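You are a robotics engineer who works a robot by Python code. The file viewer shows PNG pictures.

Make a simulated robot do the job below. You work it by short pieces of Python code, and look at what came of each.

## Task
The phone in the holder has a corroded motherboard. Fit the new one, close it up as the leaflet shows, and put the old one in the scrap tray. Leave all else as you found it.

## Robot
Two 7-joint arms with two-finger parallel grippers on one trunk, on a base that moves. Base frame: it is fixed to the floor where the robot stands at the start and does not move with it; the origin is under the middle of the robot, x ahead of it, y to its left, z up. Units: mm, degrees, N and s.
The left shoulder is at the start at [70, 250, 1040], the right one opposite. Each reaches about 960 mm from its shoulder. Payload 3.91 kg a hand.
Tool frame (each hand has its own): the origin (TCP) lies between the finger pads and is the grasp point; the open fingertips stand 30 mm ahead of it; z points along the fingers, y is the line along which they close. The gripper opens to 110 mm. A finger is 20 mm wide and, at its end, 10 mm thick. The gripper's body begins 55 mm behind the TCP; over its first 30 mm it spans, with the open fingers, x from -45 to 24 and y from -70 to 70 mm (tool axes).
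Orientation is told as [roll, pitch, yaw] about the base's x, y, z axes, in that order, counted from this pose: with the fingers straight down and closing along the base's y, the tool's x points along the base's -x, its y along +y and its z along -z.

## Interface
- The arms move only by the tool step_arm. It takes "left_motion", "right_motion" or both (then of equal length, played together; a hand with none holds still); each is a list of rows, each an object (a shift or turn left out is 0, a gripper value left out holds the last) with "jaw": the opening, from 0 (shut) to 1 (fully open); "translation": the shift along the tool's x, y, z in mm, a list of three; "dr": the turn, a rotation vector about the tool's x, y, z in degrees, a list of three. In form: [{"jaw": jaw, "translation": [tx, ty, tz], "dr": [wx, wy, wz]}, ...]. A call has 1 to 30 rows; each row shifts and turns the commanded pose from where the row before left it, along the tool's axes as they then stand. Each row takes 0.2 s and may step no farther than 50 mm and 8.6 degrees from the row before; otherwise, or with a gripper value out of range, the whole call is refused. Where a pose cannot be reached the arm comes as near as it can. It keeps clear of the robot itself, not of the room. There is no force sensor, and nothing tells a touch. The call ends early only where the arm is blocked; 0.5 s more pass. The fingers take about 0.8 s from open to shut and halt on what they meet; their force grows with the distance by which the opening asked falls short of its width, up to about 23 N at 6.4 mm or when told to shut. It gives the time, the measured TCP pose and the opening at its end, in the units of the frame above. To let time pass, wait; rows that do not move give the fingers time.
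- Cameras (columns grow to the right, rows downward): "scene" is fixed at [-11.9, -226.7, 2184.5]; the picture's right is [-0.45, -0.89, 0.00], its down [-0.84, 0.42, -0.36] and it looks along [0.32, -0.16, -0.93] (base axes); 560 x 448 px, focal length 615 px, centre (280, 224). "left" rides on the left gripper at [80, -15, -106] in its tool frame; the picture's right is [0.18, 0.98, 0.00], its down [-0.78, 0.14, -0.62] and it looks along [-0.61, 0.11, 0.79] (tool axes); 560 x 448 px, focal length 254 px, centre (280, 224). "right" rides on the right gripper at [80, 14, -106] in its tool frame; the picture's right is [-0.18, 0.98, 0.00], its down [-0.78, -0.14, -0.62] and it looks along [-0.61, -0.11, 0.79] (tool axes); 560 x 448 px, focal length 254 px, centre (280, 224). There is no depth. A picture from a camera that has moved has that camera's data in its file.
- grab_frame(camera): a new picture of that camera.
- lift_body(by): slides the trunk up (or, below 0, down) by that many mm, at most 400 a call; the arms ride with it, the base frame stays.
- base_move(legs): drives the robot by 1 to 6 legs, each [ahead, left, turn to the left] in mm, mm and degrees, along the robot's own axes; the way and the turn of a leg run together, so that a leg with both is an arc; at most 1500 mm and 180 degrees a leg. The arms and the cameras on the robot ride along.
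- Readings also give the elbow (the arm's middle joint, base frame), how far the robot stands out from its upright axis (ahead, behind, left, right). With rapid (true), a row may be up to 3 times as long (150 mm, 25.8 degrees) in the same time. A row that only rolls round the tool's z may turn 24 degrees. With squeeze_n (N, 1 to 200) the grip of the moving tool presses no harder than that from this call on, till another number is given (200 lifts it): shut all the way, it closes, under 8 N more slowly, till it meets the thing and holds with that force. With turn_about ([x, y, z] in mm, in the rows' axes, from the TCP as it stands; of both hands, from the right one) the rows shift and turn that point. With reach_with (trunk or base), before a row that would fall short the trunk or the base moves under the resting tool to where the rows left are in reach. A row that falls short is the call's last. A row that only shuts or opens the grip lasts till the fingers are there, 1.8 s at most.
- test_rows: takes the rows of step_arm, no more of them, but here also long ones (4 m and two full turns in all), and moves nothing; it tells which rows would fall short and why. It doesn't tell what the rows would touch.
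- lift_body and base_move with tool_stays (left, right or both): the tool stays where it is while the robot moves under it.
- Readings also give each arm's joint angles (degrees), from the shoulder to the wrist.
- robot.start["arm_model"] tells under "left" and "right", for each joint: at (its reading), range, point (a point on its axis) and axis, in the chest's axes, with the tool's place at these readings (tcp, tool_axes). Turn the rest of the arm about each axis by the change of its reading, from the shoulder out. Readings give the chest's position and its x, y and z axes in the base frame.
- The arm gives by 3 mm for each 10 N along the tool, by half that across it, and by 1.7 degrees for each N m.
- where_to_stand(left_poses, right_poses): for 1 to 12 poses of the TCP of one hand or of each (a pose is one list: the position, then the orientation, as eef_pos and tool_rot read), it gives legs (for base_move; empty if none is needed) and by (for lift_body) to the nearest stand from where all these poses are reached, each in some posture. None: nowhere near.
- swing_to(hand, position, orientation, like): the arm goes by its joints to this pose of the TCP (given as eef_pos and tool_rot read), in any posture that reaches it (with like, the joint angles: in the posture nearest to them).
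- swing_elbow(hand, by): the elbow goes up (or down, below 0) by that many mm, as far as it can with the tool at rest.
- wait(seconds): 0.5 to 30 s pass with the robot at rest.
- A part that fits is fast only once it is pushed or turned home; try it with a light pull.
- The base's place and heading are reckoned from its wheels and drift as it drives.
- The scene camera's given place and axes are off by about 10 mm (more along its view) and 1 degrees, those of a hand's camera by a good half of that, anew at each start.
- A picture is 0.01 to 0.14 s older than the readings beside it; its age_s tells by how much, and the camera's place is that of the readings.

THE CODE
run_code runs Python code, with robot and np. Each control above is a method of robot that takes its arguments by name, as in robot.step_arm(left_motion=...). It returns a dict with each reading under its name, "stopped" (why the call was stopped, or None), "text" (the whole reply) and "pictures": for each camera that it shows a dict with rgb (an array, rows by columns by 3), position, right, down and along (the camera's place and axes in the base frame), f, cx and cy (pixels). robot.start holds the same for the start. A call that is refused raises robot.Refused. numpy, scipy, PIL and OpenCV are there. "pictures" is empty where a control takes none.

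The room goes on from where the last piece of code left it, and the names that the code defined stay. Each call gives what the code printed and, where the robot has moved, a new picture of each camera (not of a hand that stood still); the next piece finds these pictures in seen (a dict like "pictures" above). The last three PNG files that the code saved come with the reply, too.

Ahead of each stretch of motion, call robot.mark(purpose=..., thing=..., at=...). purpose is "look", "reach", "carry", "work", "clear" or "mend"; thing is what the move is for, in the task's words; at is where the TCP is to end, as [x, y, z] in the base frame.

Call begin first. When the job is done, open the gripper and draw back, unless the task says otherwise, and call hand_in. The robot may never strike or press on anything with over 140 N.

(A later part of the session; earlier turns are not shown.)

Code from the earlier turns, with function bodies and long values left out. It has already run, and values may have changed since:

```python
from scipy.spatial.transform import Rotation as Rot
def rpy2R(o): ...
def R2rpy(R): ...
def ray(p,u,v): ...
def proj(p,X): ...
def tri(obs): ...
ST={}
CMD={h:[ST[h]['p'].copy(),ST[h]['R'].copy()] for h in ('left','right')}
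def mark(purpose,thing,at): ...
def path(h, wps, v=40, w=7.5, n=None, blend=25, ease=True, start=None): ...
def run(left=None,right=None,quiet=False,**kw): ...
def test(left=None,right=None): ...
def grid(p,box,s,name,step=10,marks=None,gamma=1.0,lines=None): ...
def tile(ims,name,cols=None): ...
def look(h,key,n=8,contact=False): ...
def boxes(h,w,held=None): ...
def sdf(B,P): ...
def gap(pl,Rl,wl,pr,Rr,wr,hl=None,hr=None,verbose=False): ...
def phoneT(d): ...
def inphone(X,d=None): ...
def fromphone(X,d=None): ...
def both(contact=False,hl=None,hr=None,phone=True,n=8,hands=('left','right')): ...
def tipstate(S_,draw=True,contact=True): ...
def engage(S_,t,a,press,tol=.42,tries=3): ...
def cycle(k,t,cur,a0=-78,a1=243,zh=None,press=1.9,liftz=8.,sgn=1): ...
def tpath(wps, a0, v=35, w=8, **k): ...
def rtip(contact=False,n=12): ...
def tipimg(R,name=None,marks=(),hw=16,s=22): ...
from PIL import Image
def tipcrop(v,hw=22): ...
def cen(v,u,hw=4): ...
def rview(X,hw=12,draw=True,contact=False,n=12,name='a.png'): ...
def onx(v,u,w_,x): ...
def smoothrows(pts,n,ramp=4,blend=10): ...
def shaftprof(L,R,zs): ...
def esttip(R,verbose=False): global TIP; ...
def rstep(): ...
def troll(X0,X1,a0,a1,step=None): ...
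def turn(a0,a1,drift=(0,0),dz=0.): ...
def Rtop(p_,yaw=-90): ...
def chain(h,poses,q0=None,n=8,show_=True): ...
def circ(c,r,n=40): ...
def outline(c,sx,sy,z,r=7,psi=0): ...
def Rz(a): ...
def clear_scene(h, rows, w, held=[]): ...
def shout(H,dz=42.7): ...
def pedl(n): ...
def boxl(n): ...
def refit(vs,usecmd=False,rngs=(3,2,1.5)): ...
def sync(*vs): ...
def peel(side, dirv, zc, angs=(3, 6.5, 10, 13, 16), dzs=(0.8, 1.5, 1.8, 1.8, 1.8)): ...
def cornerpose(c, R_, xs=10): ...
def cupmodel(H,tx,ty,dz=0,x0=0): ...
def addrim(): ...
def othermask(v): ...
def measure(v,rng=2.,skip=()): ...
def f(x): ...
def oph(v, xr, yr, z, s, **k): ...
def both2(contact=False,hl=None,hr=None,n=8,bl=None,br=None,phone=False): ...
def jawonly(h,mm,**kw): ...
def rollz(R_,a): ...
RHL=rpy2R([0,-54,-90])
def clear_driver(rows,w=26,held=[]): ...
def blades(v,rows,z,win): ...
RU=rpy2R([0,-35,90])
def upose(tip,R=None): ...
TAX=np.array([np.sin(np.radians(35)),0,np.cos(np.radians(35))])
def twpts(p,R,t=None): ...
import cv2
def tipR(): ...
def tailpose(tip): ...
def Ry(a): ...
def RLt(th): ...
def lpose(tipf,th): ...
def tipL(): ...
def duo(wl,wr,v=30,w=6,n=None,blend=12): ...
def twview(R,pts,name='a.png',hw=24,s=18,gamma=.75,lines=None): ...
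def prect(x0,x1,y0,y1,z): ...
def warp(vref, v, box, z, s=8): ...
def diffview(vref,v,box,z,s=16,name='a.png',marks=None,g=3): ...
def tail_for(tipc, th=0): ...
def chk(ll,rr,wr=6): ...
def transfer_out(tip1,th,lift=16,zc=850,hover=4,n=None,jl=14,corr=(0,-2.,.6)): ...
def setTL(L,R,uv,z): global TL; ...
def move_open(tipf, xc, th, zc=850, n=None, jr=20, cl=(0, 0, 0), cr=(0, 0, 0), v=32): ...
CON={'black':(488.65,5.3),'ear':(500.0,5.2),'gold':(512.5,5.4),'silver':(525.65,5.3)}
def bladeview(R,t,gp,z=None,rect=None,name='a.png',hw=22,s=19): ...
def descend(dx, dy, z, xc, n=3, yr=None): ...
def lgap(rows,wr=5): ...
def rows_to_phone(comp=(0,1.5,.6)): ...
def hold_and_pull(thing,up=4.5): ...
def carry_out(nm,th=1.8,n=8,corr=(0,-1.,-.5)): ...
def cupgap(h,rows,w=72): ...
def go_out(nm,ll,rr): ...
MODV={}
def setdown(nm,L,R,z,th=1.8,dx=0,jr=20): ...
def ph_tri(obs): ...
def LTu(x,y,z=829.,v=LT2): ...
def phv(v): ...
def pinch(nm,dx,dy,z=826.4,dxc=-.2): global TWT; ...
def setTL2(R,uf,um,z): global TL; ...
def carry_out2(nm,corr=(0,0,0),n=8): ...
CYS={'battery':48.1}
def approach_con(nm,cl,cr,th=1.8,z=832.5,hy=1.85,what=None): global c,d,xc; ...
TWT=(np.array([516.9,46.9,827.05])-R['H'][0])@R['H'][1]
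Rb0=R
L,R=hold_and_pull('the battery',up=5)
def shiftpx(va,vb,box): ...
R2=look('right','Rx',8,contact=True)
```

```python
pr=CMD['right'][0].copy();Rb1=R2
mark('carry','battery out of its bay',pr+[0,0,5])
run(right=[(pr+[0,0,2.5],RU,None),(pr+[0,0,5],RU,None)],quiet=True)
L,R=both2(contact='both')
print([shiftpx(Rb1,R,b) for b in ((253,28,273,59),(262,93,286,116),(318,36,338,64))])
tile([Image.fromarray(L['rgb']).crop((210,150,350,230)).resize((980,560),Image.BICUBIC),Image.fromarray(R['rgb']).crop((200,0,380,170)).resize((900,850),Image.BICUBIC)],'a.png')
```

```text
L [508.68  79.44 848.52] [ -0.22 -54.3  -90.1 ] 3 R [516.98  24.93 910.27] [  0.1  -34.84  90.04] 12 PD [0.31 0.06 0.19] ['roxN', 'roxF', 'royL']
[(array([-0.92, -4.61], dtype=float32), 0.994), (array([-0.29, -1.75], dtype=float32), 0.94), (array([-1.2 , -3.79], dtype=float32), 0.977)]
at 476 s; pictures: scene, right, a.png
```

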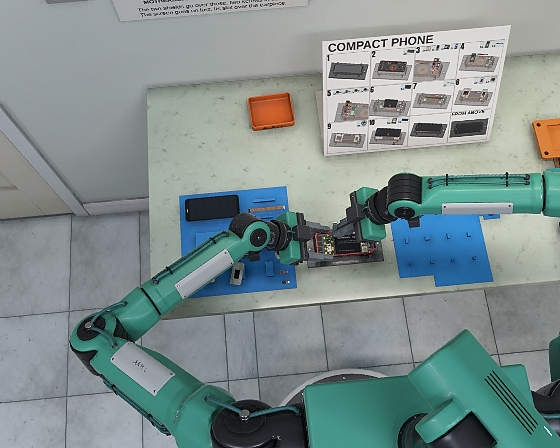

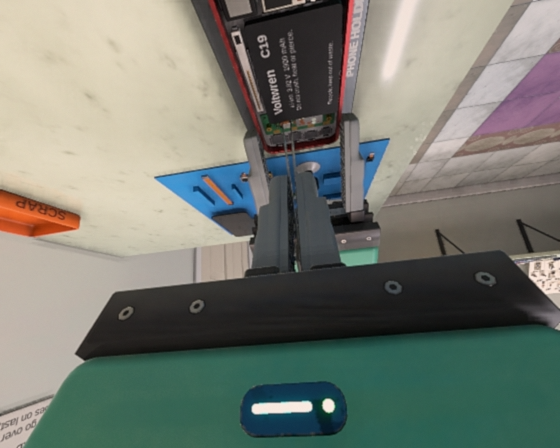

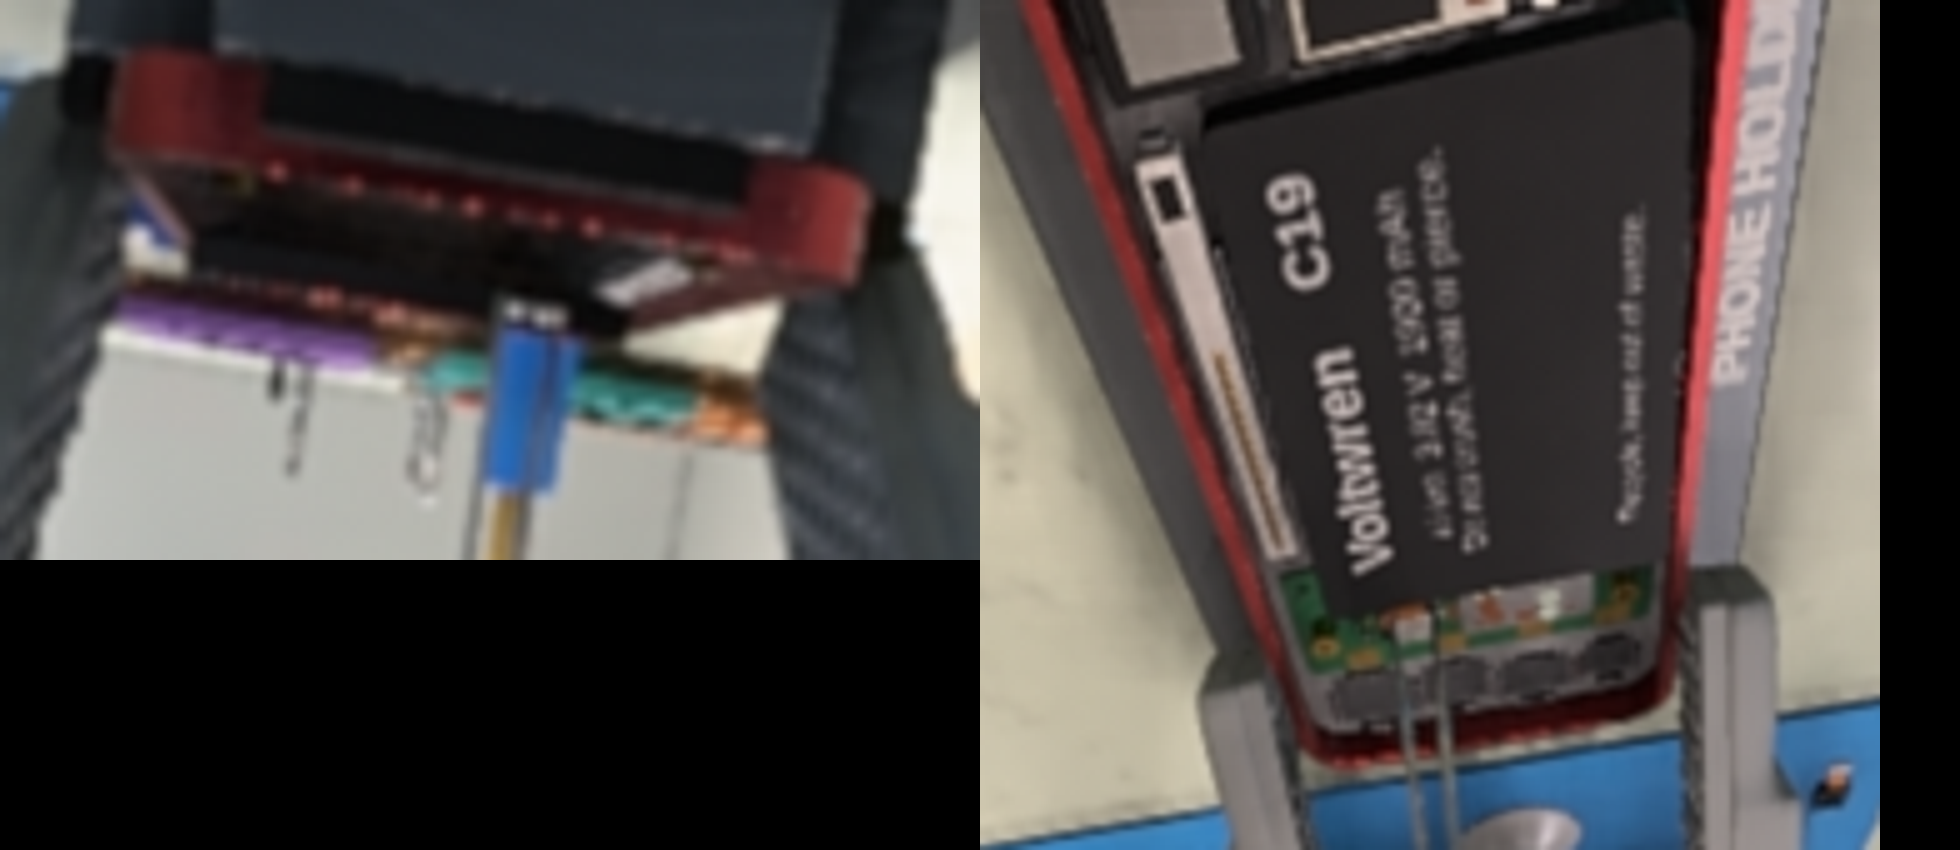

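```python
sync(R);print(tipR(),R['H'][0]+R['H'][1]@TWT)
prB=CMD['right'][0]+[0,-.7,4.3]
BX=fromphone([504.9,32,830])[0]
pB=cornerpose([BX,32,834.6],RHL);print(pB)
p0=CMD['left'][0].copy()
ll=[(p0.copy(),RHL,68),(p0+[0,0,3],RHL,68),(p0+[-1,-5,11],RHL,66),(pB+[0,12,1.5],RHL,60),(pB+[0,2,.3],RHL,56),(pB,RHL,56)]
rr=[(CMD['right'][0]+(prB-CMD['right'][0])*f,RU,None) for f in (.2,.6,1,1,1,1)]
print([round(gap(a[0],a[1],a[2],b[0],b[1],4)) for a,b in zip(ll,rr)],gap(pB,RHL,44,prB,RU,4,verbose=True))
print([round(sdf(boxes('left',a[2]),(twpts(b[0],RU)-a[0])@a[1]).min()) for a,b in zip(ll,rr)])
for P in ([553.4,343,809.3],):
    chain('left',[(cornerpose(np.array(P)+[0,0,30],RHL),RHL),(cornerpose(P,RHL),RHL)])
    print(clear_scene('left',[(cornerpose(P,RHL),RHL)],44))
```

```text
[516.66  47.8  835.69] [516.51  47.59 835.63]
[505.17  50.39 860.32]
gap 19.1 at [527.  58. 878.] right box 1
[45, 45, 36, 26, 20, 20] 19.147056753527224
[26, 26, 24, 19, 17, 17]
[553. 361. 865.] [  0. -54. -90.] q [ 43.  65. -58.  87. 128. -68. -90.] err 0.0 elbow [ 207.  612. 1065.] wrist [554. 515. 977.]
[553. 361. 835.] [  0. -54. -90.] q [ 41.  63. -59.  84. 128. -67. -93.] err 0.0 elbow [ 210.  606. 1052.] wrist [554. 515. 947.]
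[(99, 5)]
at 476 s; pictures: none, as the robot has not moved
```

```python
va=MODV['ear']['view'];vb=MODV['silver']['view']
tile([grid(va,(200,120,260,190),10,None),grid(vb,(370,95,430,165),10,None)],'a.png')
print(tri([(va,229,171.5),(vb,405,147)]),tri([(va,227.5,141.5),(vb,396,115)]))
def Rx(a): return Rot.from_euler('x',a,degrees=True).as_matrix()
CUPP=np.array([[505.3+12*np.cos(a),168.3+12*np.sin(a),z] for a in np.linspace(0,6.28,16) for z in (835,845,852,858)])
def cupgap(h,rows,w=72):
    return [round(float(sdf(boxes(h,j or w),(CUPP-p)@R_).min()),1) for p,R_,j in rows]
print(cupgap('left',[(CMD['left'][0],RHL,58)]))
for pit in (-45,-42,-39):
  for yc in (32,36):
    Rl=rpy2R([0,pit,-90]);pB=cornerpose([BX,yc,834.6+(yc-32)*.2],Rl)
    Rr=Rx(11.5)@RU;pr=upose(tipR()+[0,-.7,4.3],Rr)
    print(pit,yc,R2rpy(Rr).round(),'cup',cupgap('left',[(pB,Rl,56)]),'hands',gap(pB,Rl,50,pr,Rr,4).round(1),'tw',sdf(boxes('left',50),(twpts(pr,Rr)-pB)@Rl).min().round(1))
```

```text
(array([503.59, 168.63, 829.27]), [0.42, 0.42]) (array([503.93, 168.32, 804.2 ]), [0.12, 0.12])
[11.3]
-45 32 [  0. -46.  90.] cup [0.6] hands 17.8 tw 13.5
-45 36 [  0. -46.  90.] cup [4.0] hands 20.0 tw 13.5
-42 32 [  0. -46.  90.] cup [6.0] hands 15.8 tw 13.5
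-42 36 [  0. -46.  90.] cup [8.7] hands 18.2 tw 13.5
-39 32 [  0. -46.  90.] cup [13.5] hands 13.4 tw 13.5
-39 36 [  0. -46.  90.] cup [14.9] hands 15.7 tw 13.5
at 476 s; pictures: a.png
```

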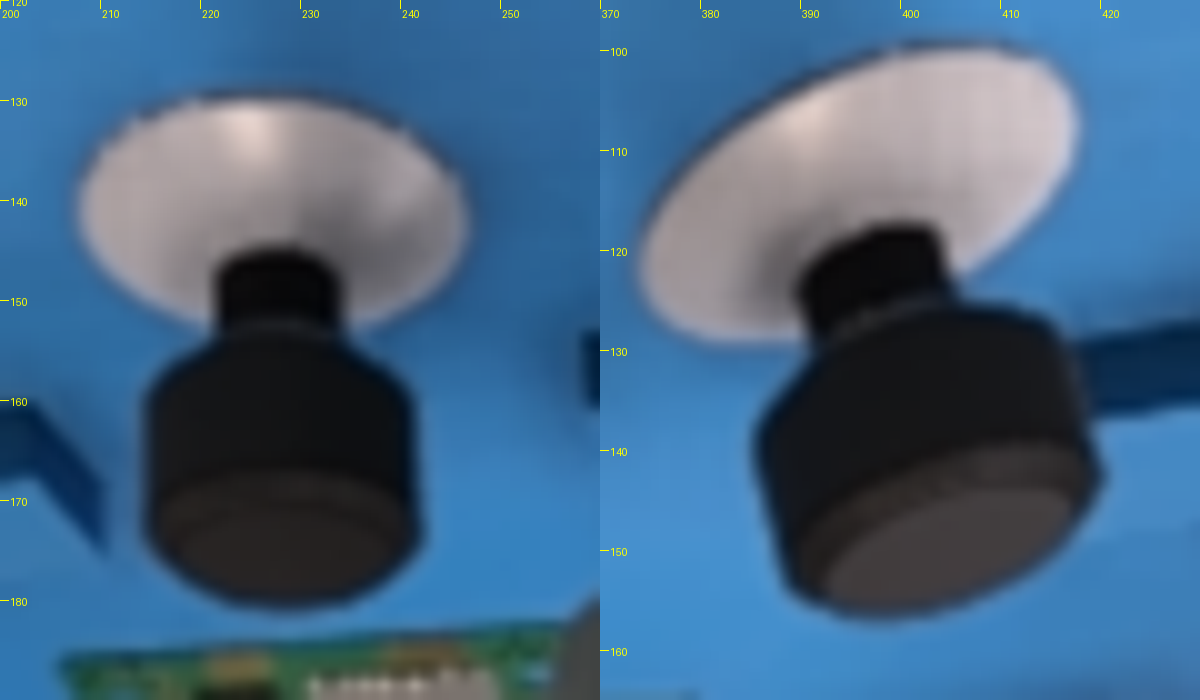

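```python
CUPP=np.array([[503.8+10*np.cos(a),168.4+10*np.sin(a),z] for a in np.linspace(0,6.28,16) for z in (815,823,831.5)])
RLb=rpy2R([0,-42,-90]);RRb=Rx(11.5)@RU
pB=cornerpose([BX,33,834.8],RLb)
t0=tipR();t1=t0+[0,-.7,4.3];p0=CMD['left'][0].copy()
fs=(.15,.45,.75,1,1,1,1)
rr=[(upose(t0+(t1-t0)*f,Rx(11.5*f)@RU),Rx(11.5*f)@RU,None) for f in fs]
def RLp(p): return rpy2R([0,p,-90])
ll=[(p0.copy(),RHL,68),(p0+[0,0,3],RHL,68),(cornerpose([507.5,56,835],RLp(-52)),RLp(-52),66),(cornerpose([506,48,837],RLp(-48)),RLp(-48),62),(cornerpose([BX,40,836.3],RLp(-44.5)),RLp(-44.5),58),(cornerpose([BX,34.5,835.1],RLb),RLb,56),(pB,RLb,56)]
print([round(gap(a[0],a[1],a[2],b[0],b[1],4)) for a,b in zip(ll,rr)],[round(sdf(boxes('left',a[2]),(twpts(b[0],b[1])-a[0])@a[1]).min()) for a,b in zip(ll,rr)],cupgap('left',ll))
mark('reach','battery, by its raised sides',pB)
run(left=ll,right=rr)
L,R=both2(contact='right')
print(L['H'][0]+L['H'][1]@[10,0,30],R['H'][0]+R['H'][1]@TWT)
tile([Image.fromarray(L['rgb']).crop((190,110,370,250)).resize((900,700),Image.BICUBIC),Image.fromarray(R['rgb']).crop((200,20,380,190)).resize((900,850),Image.BICUBIC)],'a.png')
```

```text
[46, 45, 36, 29, 23, 18, 17] [26, 26, 24, 20, 18, 17, 17] [21.3, 23.1, 27.7, 28.8, 30.2, 33.3, 32.7]
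left p [505.01  44.59 865.2 ] rpy [  0.2 -42.3 -90.4] w 55.5 err [-0.16 -1.05  1.41] [-0.3  -0.15 -0.27] q [ 57.  41. -78. 110.  84. -50. -32.] e [ 337.  505. 1026.]
right p [516.49  11.5  909.  ] rpy [ -0.2 -46.3  90.2] w 3.2 err [-0.5   1.68  0.49] [-0.2  -0.14  0.06] q [  79.   37. -100.  109.   96.  -34.  -28.] e [ 402. -468. 1128.]
chest [   7.19    4.7  1194.6 ] t 478.5
L [504.84  44.76 864.48] [  0.1  -42.05 -90.25] 7 R [516.26  10.11 909.57] [ -0.16 -46.24  90.18] 13 PD [0.11 0.06 0.24] ['roxN', 'roxF', 'riyL', 'roxN', 'roxF', 'royL']
[504.84  32.1  835.5 ] [516.03  47.07 840.88]
at 479 s; pictures: scene, right, left, a.png
```

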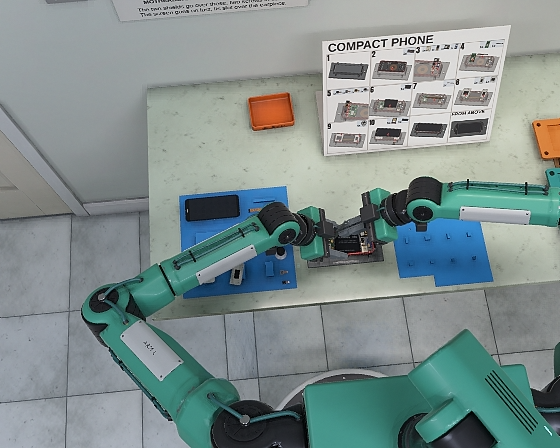

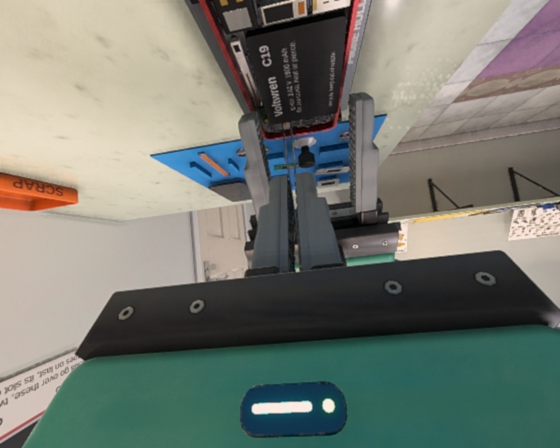

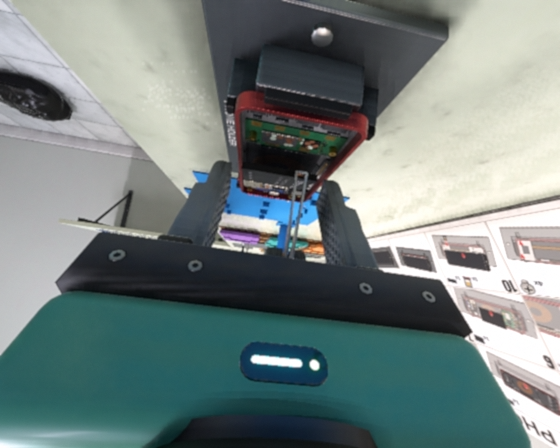

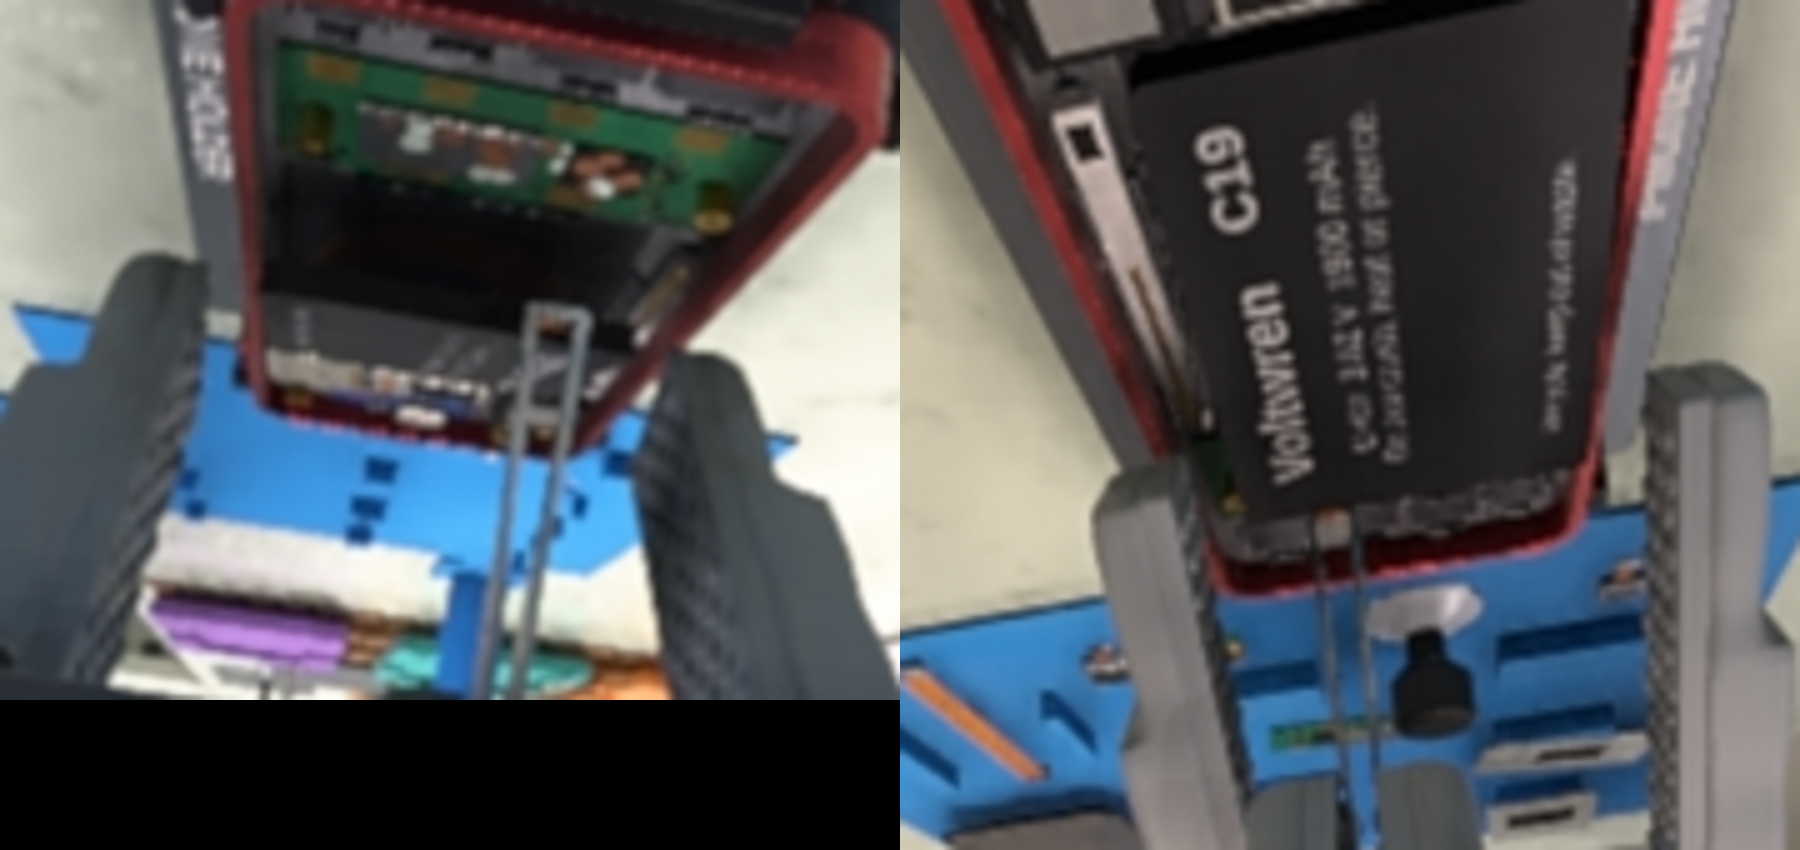

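```python
def ony(v,u,w_,y):
    o,d_=ray(v,u,w_);return o+d_*(y-o[1])/d_[1]
a=ony(L,242.5,165,41.5);b=ony(L,317,178,41.5);print(a,b,(a+b)/2)
sync(L)
mark('reach','battery',CMD['left'][0])
jawonly('left',0,squeeze_n=16)
La,Ra=both2(contact='both')
if 42<ST['left']['w']<46:
    pr,Rr=CMD['right'][0].copy(),CMD['right'][1];up=-Rr@TAX
    mark('clear','tweezers off the battery plug',pr+up*8)
    run(right=[(pr,Rr,0),(pr+up*1.5,Rr,0),(pr+up*3.5,Rr,0),(pr+up*5.5,Rr,0),(pr+up*8,Rr,0)],squeeze_n=10)
L,R=both2(contact='left')
tile([Image.fromarray(L['rgb']).crop((190,110,370,250)).resize((900,700),Image.BICUBIC),Image.fromarray(R['rgb']).crop((200,20,380,190)).resize((900,850),Image.BICUBIC)],'a.png')
print(ST['left']['w'])
```

```text
[483.14  41.5  840.19] [526.61  41.5  840.05] [504.87  41.5  840.12]
left jaw 0 w 44.3 dt 0.8
L [505.35  45.27 864.89] [ -0.2  -42.05 -90.1 ] 6 R [516.52  10.08 909.59] [ -0.23 -46.25  90.23] 15 PD [0.18 0.03 0.15] ['roxN', 'roxF', 'riyL', 'roxN', 'roxF', 'royL']
right p [516.62  10.05 918.3 ] rpy [ -0.2 -46.3  90.2] w 1.3 err [-0.36  1.83  1.95] [-0.2  -0.14  0.06] q [  80.   37. -100.  109.   96.  -34.  -28.] e [ 396. -468. 1131.]
chest [   7.15    4.8  1194.6 ] t 480.9
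L [505.27  45.15 864.55] [ -0.19 -42.1  -90.12] 6 R [516.61   8.83 916.93] [ -0.1  -46.3   90.17] 15 PD [0.26 0.02 0.15] ['roxN', 'roxF', 'riyL', 'roxN', 'roxF', 'royL']
44.3
at 481 s; pictures: scene, right, left, a.png
```

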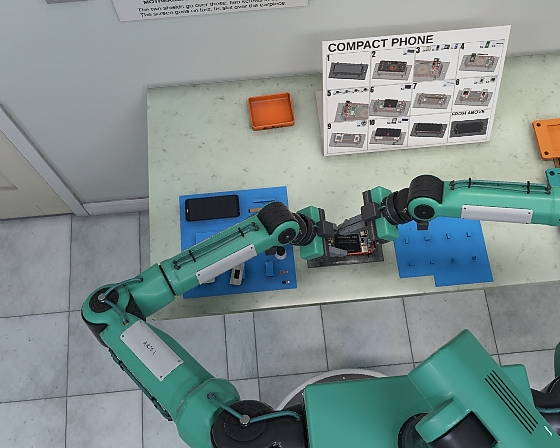

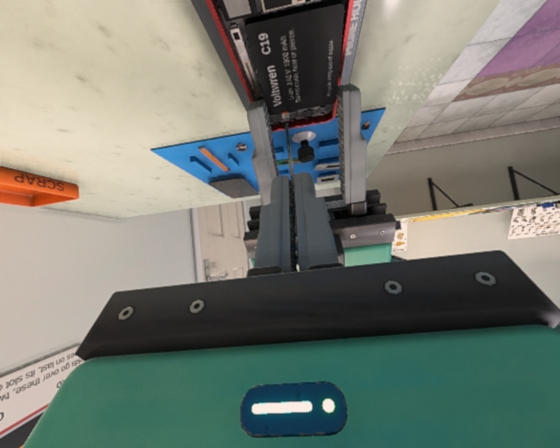

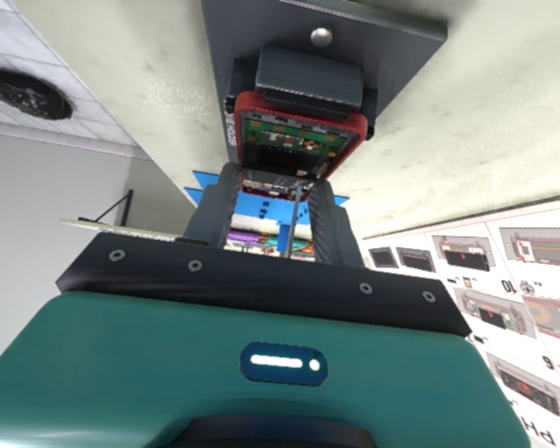

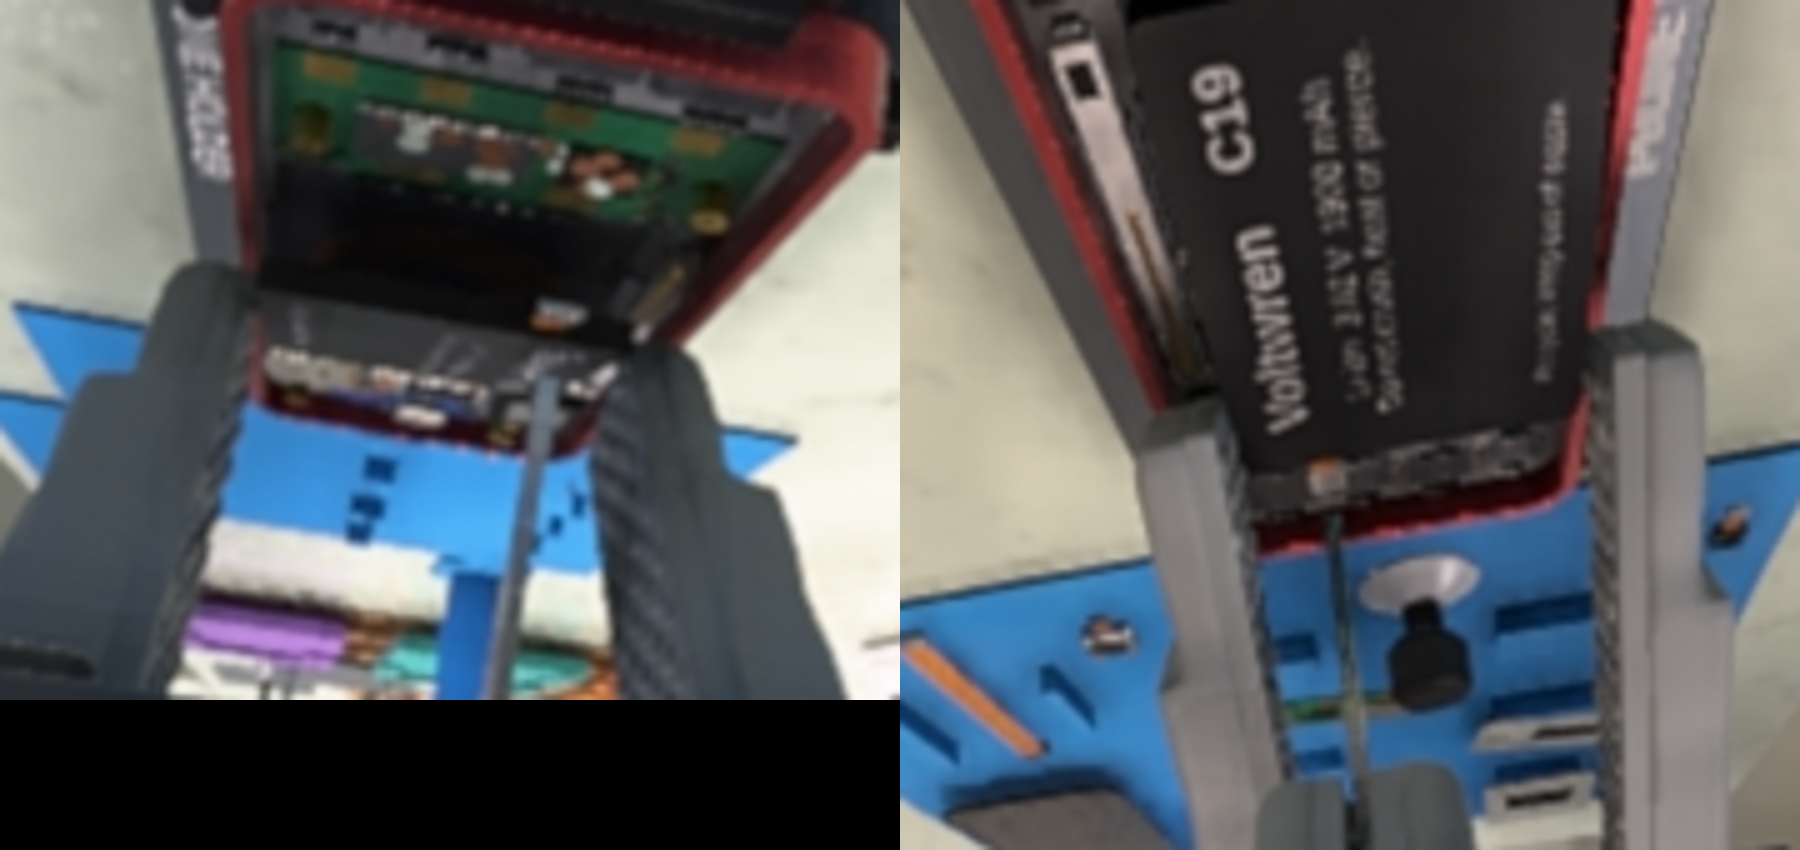

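```python
X,e=tri([(L,299.6,185.2),(R,286.7,123.2)]);print(X,e,(X-R['H'][0])@R['H'][1],TWT)
sync(L,R)
TWT=(X+[0,.3,0]-R['H'][0])@R['H'][1];TWT[1]=.1
c0=CMD['left'][0]+RLb@[10,0,30];print(c0)
RLlev=RLp(-54.5)
BATP=np.array([553.4,343.5,809.2])
cp=lambda c_,p:(cornerpose(c_,RLp(p)),RLp(p))
ll=[(*cp(c0+[0,.3,1],-45),None),(*cp(c0+[0,1.5,3],-50),None),(*cp(c0+[0,8,6],-53),None)]
ll+=path('left',[cp(c0+[8,70,16],-52),cp([548,290,850],-52),cp(BATP+[0,-3,16],-54.5),cp(BATP+[0,0,4],-54.5)],v=42,blend=25,start=ll[-1][:2])
t0=tipR();CHIP=fromphone([517.9,56.3,827])
rr=[(upose(t0+[0,-1,5],RRb),RRb,0),(upose(t0+[0,-2,10],RRb),RRb,0),(upose(t0+[0,-2,13],RRb),RRb,0),(upose(t0+[0,-2,14],RRb),RRb,0)]
rr+=path('right',[(upose(t0+[0,2,13],Rx(5)@RU),Rx(5)@RU,0),(upose([CHIP[0],CHIP[1],846]),RU,0)],v=8,w=3,blend=4,start=rr[-1][:2])
rr+=[rr[-1]]*(len(ll)-len(rr))
print([round(gap(a[0],a[1],44,b[0],b[1],1)) for a,b in zip(ll,rr)],cupgap('left',ll,44),len(ll),len(rr))
print([np.round(a[0]+a[1]@[10,0,30]) for a in ll])
test(left=ll,right=rr)
```

```text
[516.64  45.2  847.34] [0.12, 0.12] [25.18  0.   74.38] [24.04  0.32 74.21]
[505.27  32.51 835.56]
[28, 34, 40, 50, 72, 100, 131, 162, 194, 230, 268, 282] [26.9, 17.1, 18.0, 36.3, 51.7, 27.2, 19.5, 44.4, 77.4, 112.2, 143.6, 154.7] 12 12
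[array([505.,  33., 837.]), array([505.,  34., 839.]), array([505.,  41., 842.]), array([508.,  60., 845.]), array([513., 100., 850.]), array([520., 140., 851.]), array([528., 180., 851.]), array([535., 220., 851.]), array([542., 260., 850.]), array([549., 298., 845.]), array([552., 332., 827.]), array([553., 344., 813.])]
every row is in reach
at 481 s; pictures: scene
```

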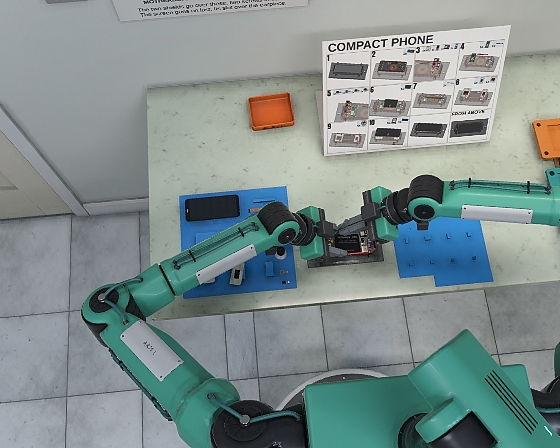

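```python
mark('carry','battery to the pedestal',ll[-1][0])
run(left=ll,right=rr)
L,R=both2(hl=[[[x,y,z] for x in(-15,50) for y in (-23,23) for z in (15,80)]])
print(L['H'][0]+L['H'][1]@[10,0,30])
Image.fromarray(L['rgb']).crop((170,110,400,250)).resize((1380,840),Image.BICUBIC).save('a.png')
BAY=look('right','BAY',16);refit([BAY],usecmd=True)
oph(BAY,(474,542),(-25,90),826.4,11,name='b.png',gamma=.7,step=5)
```

```text
left p [553.39 363.38 839.5 ] rpy [ -0.2 -54.4 -90.1] w 44.3 err [-0.01  1.26  0.74] [ 0.1   0.12 -0.26] q [ 43.  64. -61.  84. 130. -67. -94.] e [ 208.  604. 1060.]
right p [517.5   34.72 921.3 ] rpy [ -0.1 -35.   89.9] w 1.3 err [-0.67  0.71 -0.13] [-0.   -0.08 -0.16] q [  87.   29. -104.  108.   91.  -42.  -15.] e [ 427. -424. 1169.]
chest [   4.37    6.19 1193.5 ] t 483.9
L [552.95 363.05 838.01] [ -0.01 -54.37 -90.18] 9 R [518.38  34.23 921.39] [  0.02 -35.11  89.91] 17 PD [0.29 0.07 0.15] ['roxN', 'roxF', 'royL']
[552.88 344.49 812.4 ]
at 484 s; pictures: scene, right, left, a.png, b.png
```

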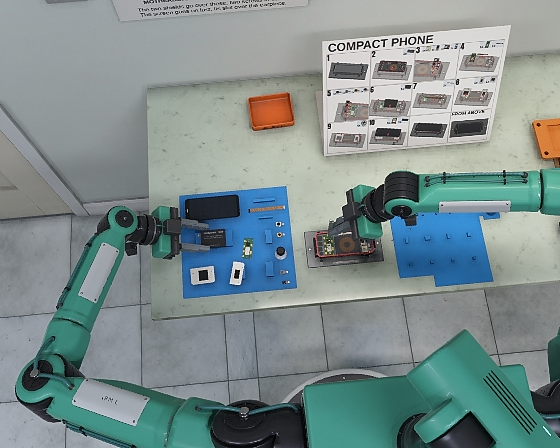

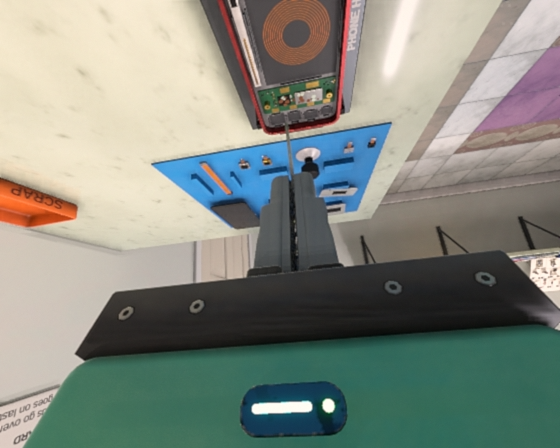

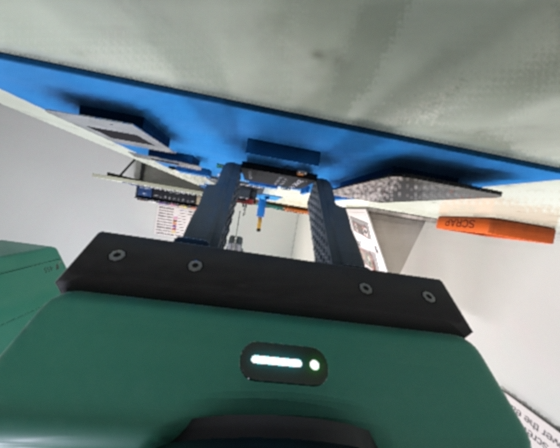

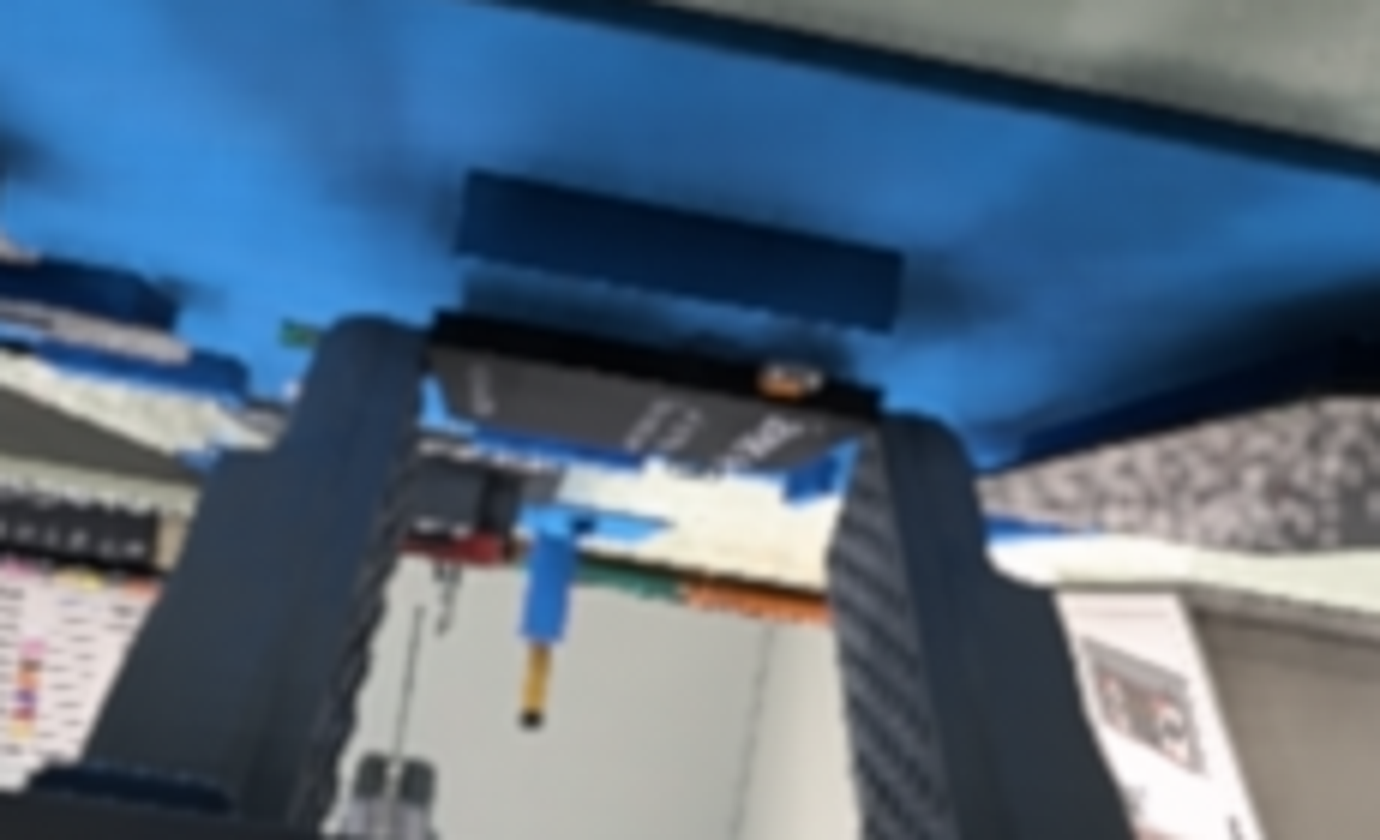

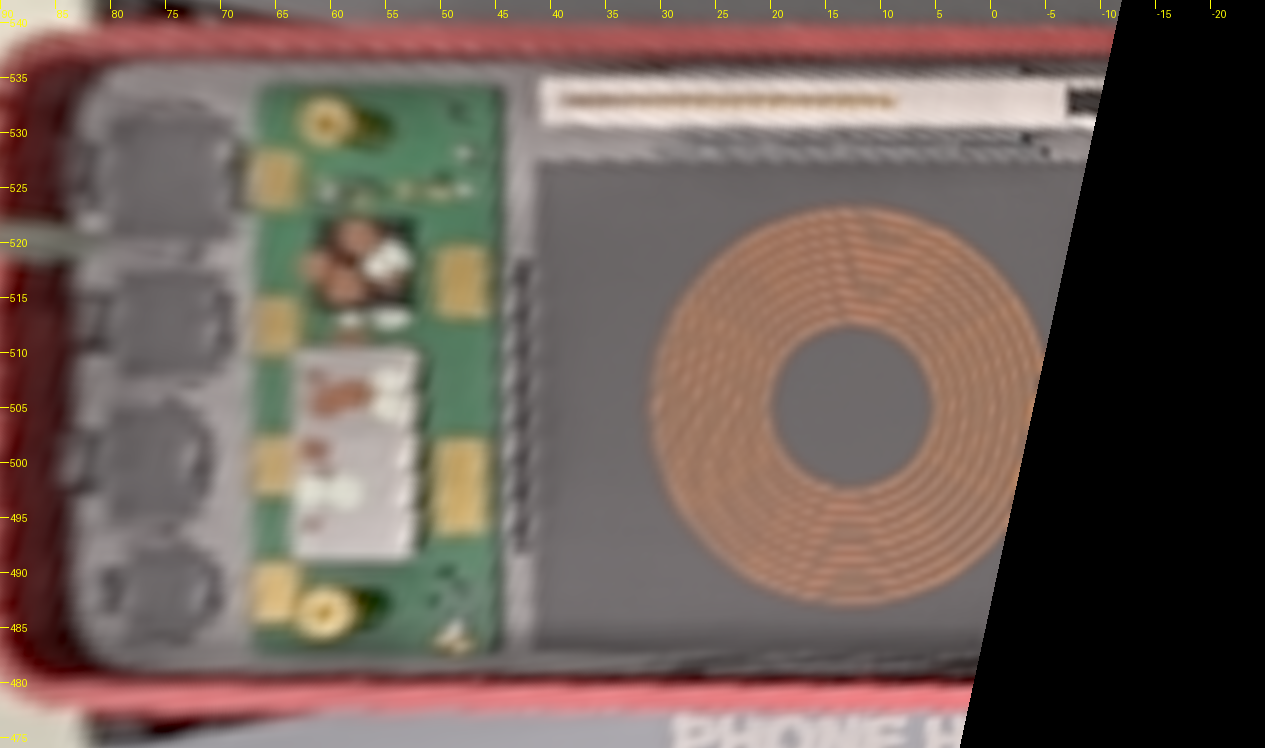

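```python
sync(L,R)
pe=cornerpose([553.3,344.3,809.0],RLlev);p0=CMD['left'][0].copy()
run(left=[(p0+(pe-p0)*.6,RLlev,None),(pe,RLlev,None)],quiet=True)
LB0=look('left','LB0',8,contact=True);refit([LB0],usecmd=True);print(LB0['H'][0]-pe)
mark('clear','battery, let go',pe+[0,0,20])
jawonly('left',56,squeeze_n=200)
LB1=look('left','LB1',8);refit([LB1],usecmd=True);print(LB1['H'][0]-pe);BATG=dict(p=LB1['H'][0].copy(),cmd=pe.copy())
tile([grid(LB0,(225,130,335,200),8,None),grid(LB1,(225,130,335,200),8,None)],'a.png')
t=tipR();pt=tail_for(t,2.4)
ll=[(pe+[0,0,4],RLlev,56)]+path('left',[(pe+[0,-6,34],RLlev,56),(np.array([pt[0]+6,pt[1]+120,pt[2]-25]),RLt(2.4),30),(pt+[0,22,0],RLt(2.4),14),(pt+[.4,-1.2,.5],RLt(2.4),14)],v=42,blend=22,start=(pe+[0,0,4],RLlev))
print(lgap(ll,1),cupgap('left',ll))
mark('reach',"tweezers' tail",pt)
run(left=ll,quiet=True)
L,R=both2();print('arrive',L['H'][0]-CMD['left'][0]);t=R['H'][0]+R['H'][1]@TWT;ax=-R['H'][1]@TAX;print(t,tail_for(t,2.4))
tile([grid(L,(250,130,310,210),10,None,marks=[proj(L,t+ax*s) for s in (100,107,111,120)]),grid(R,(170,180,340,240),6,None)],'b.png')
```

```text
[0.49 0.5  1.59]
left jaw 56 w 56.2 dt 0.8
[ 0.92 -0.15 -0.53]
[283, 274, 246, 212, 178, 147, 119, 93, 66, 30, 17] [154.9, 151.2, 133.3, 110.2, 93.5, 86.6, 94.9, 107.5, 125.6, 130.7, 126.0]
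L [518.62  73.38 983.64] [  4.14 -54.1  -93.41] 7 R [518.48  33.83 921.14] [ -0.01 -35.13  89.94] 16 PD [0.26 0.05 0.12] ['roxN', 'roxF', 'royR', 'roxN', 'roxF', 'royL']
arrive [ 1.02 -0.37  0.47]
[518.41  56.33 845.76] [517.33  74.72 982.46]
at 488 s; pictures: scene, left, a.png
```

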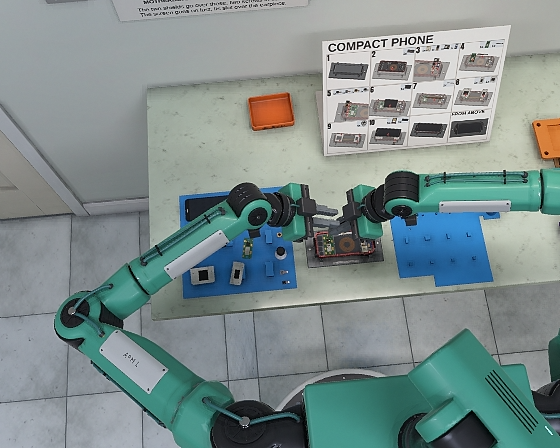

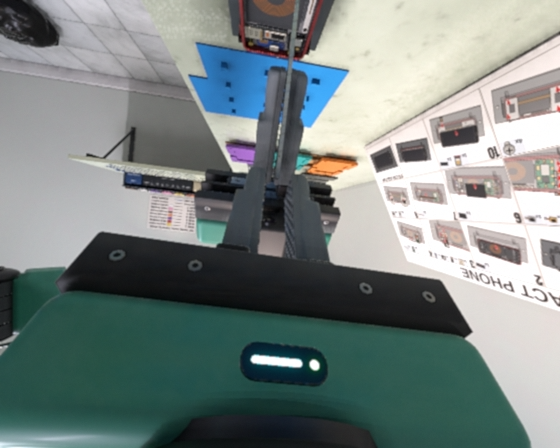

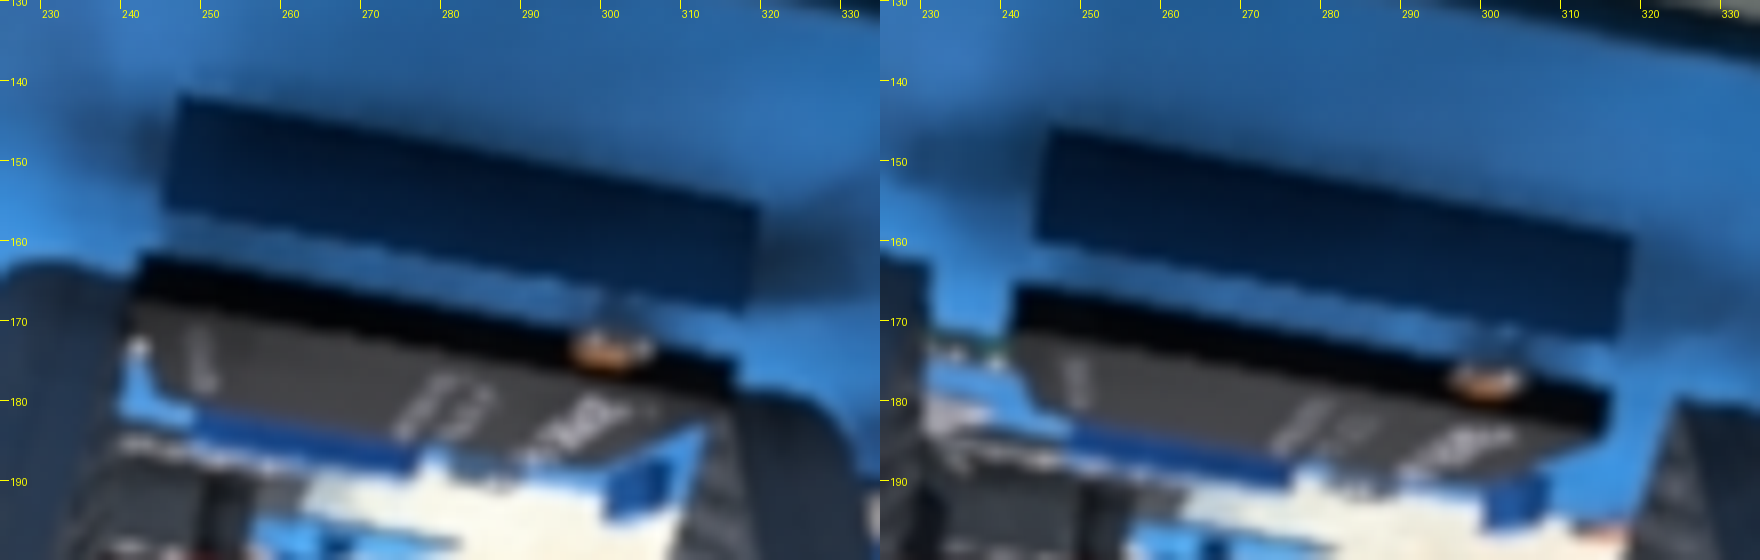

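```python
sync(L,R)
t=tipR();pt=tail_for(t,2.4)
run(left=[(pt,RLt(2.4),8),(pt,RLt(2.4),0),(pt,RLt(2.4),0)],quiet=True);print(ST['left']['w'])
mark('work','tweezers, let the tips open',CMD['right'][0])
jawonly('right',20,squeeze_n=200)
L,R=both2();sync(L,R)
TL=np.array([98.6,-.4,96.0]);tl=tipL();print(tl,t)
bladeview(R,tl,13.8)
```

```text
0.9
right jaw 20 w 20.5 dt 0.6
L [517.42  76.05 981.97] [  4.09 -54.17 -93.39] 7 R [518.46  33.72 920.87] [ -0.04 -35.04  89.99] 17 PD [0.23 0.01 0.14] ['roxN', 'roxF', 'royR', 'roxN', 'roxF', 'royL']
[522.72  56.34 845.88] [518.38  56.16 845.71]
at 489 s; pictures: scene, right, left, a.png
```

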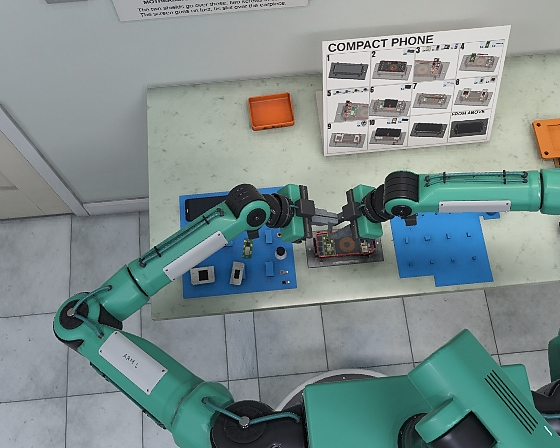

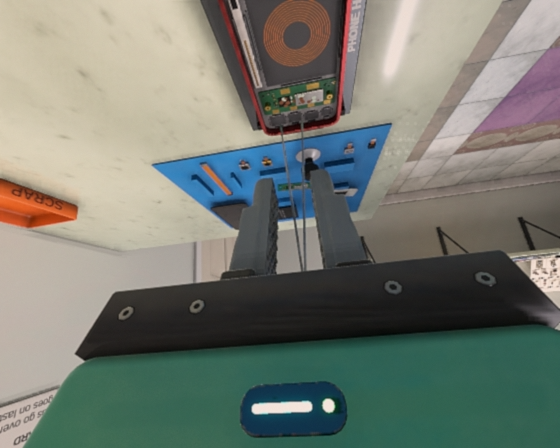

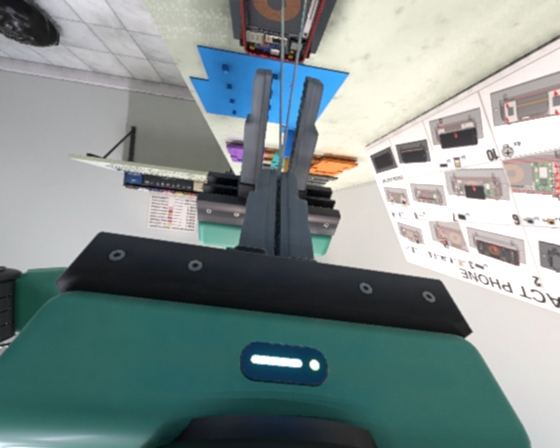

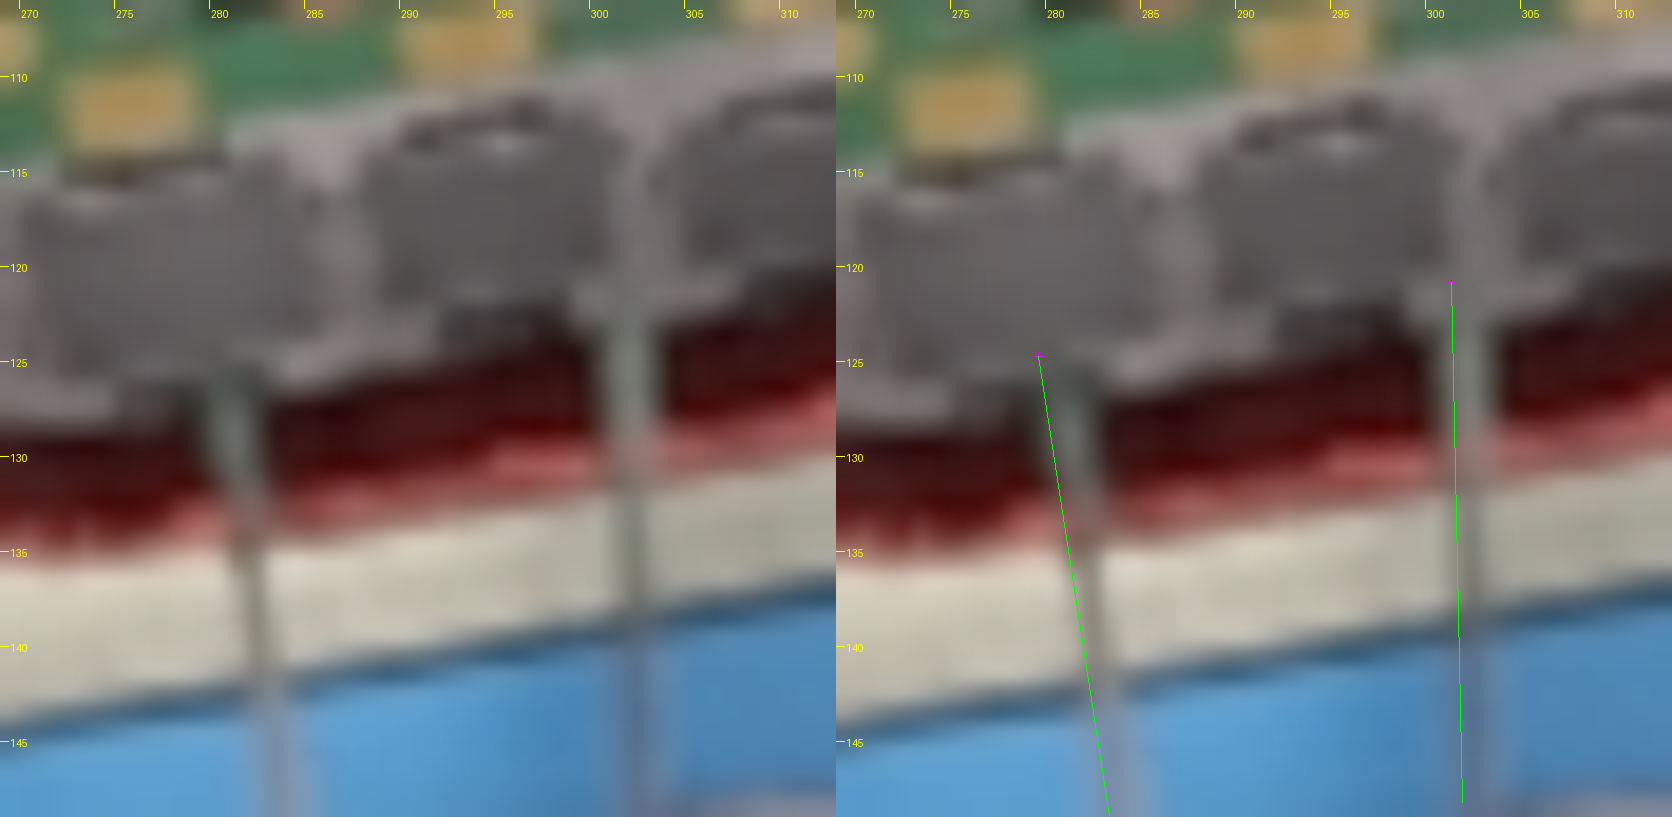

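```python
TL=(tl+[-.55,0,-.1]-CMD['left'][0])@CMD['left'][1]
CON['chip']=(517.9,8.0);CYS['chip']=56.3
xc,d=CON['chip'];c=fromphone([xc,56.3,827]);print(c)
t0=tipL()
ll,rr=descend(c[0]+d/2+.8-t0[0],c[1]-t0[1],830.3,c[0]+.3,n=3)
rr=[(p,R_,j) for (p,R_,_),j in zip(rr,(12,7.8,7.8))]
mark('reach','chip of the old motherboard, with the tweezers',rr[-1][0])
run(left=ll,right=rr,quiet=True);print(ST['right']['w'])
L,R=both2();sync(L,R);t=tipL();print(t,tipR())
bladeview(R,t,9.6,rect=[prect(xc-4,xc+4,52.3,60.3,827.6),prect(492,510.9,51.2,61.4,828.3)])
```

```text
[518.05  56.34 827.  ]
6.9
L [517.52  75.69 968.13] [  4.11 -54.12 -93.39] 7 R [518.49  34.16 906.42] [  0.08 -35.06  89.88] 13 PD [0.26 0.08 0.16] ['roxN', 'roxF', 'royR', 'roxN', 'roxF', 'royL']
[522.27  55.98 831.94] [518.39  56.49 831.  ]
at 490 s; pictures: scene, right, left, a.png
```

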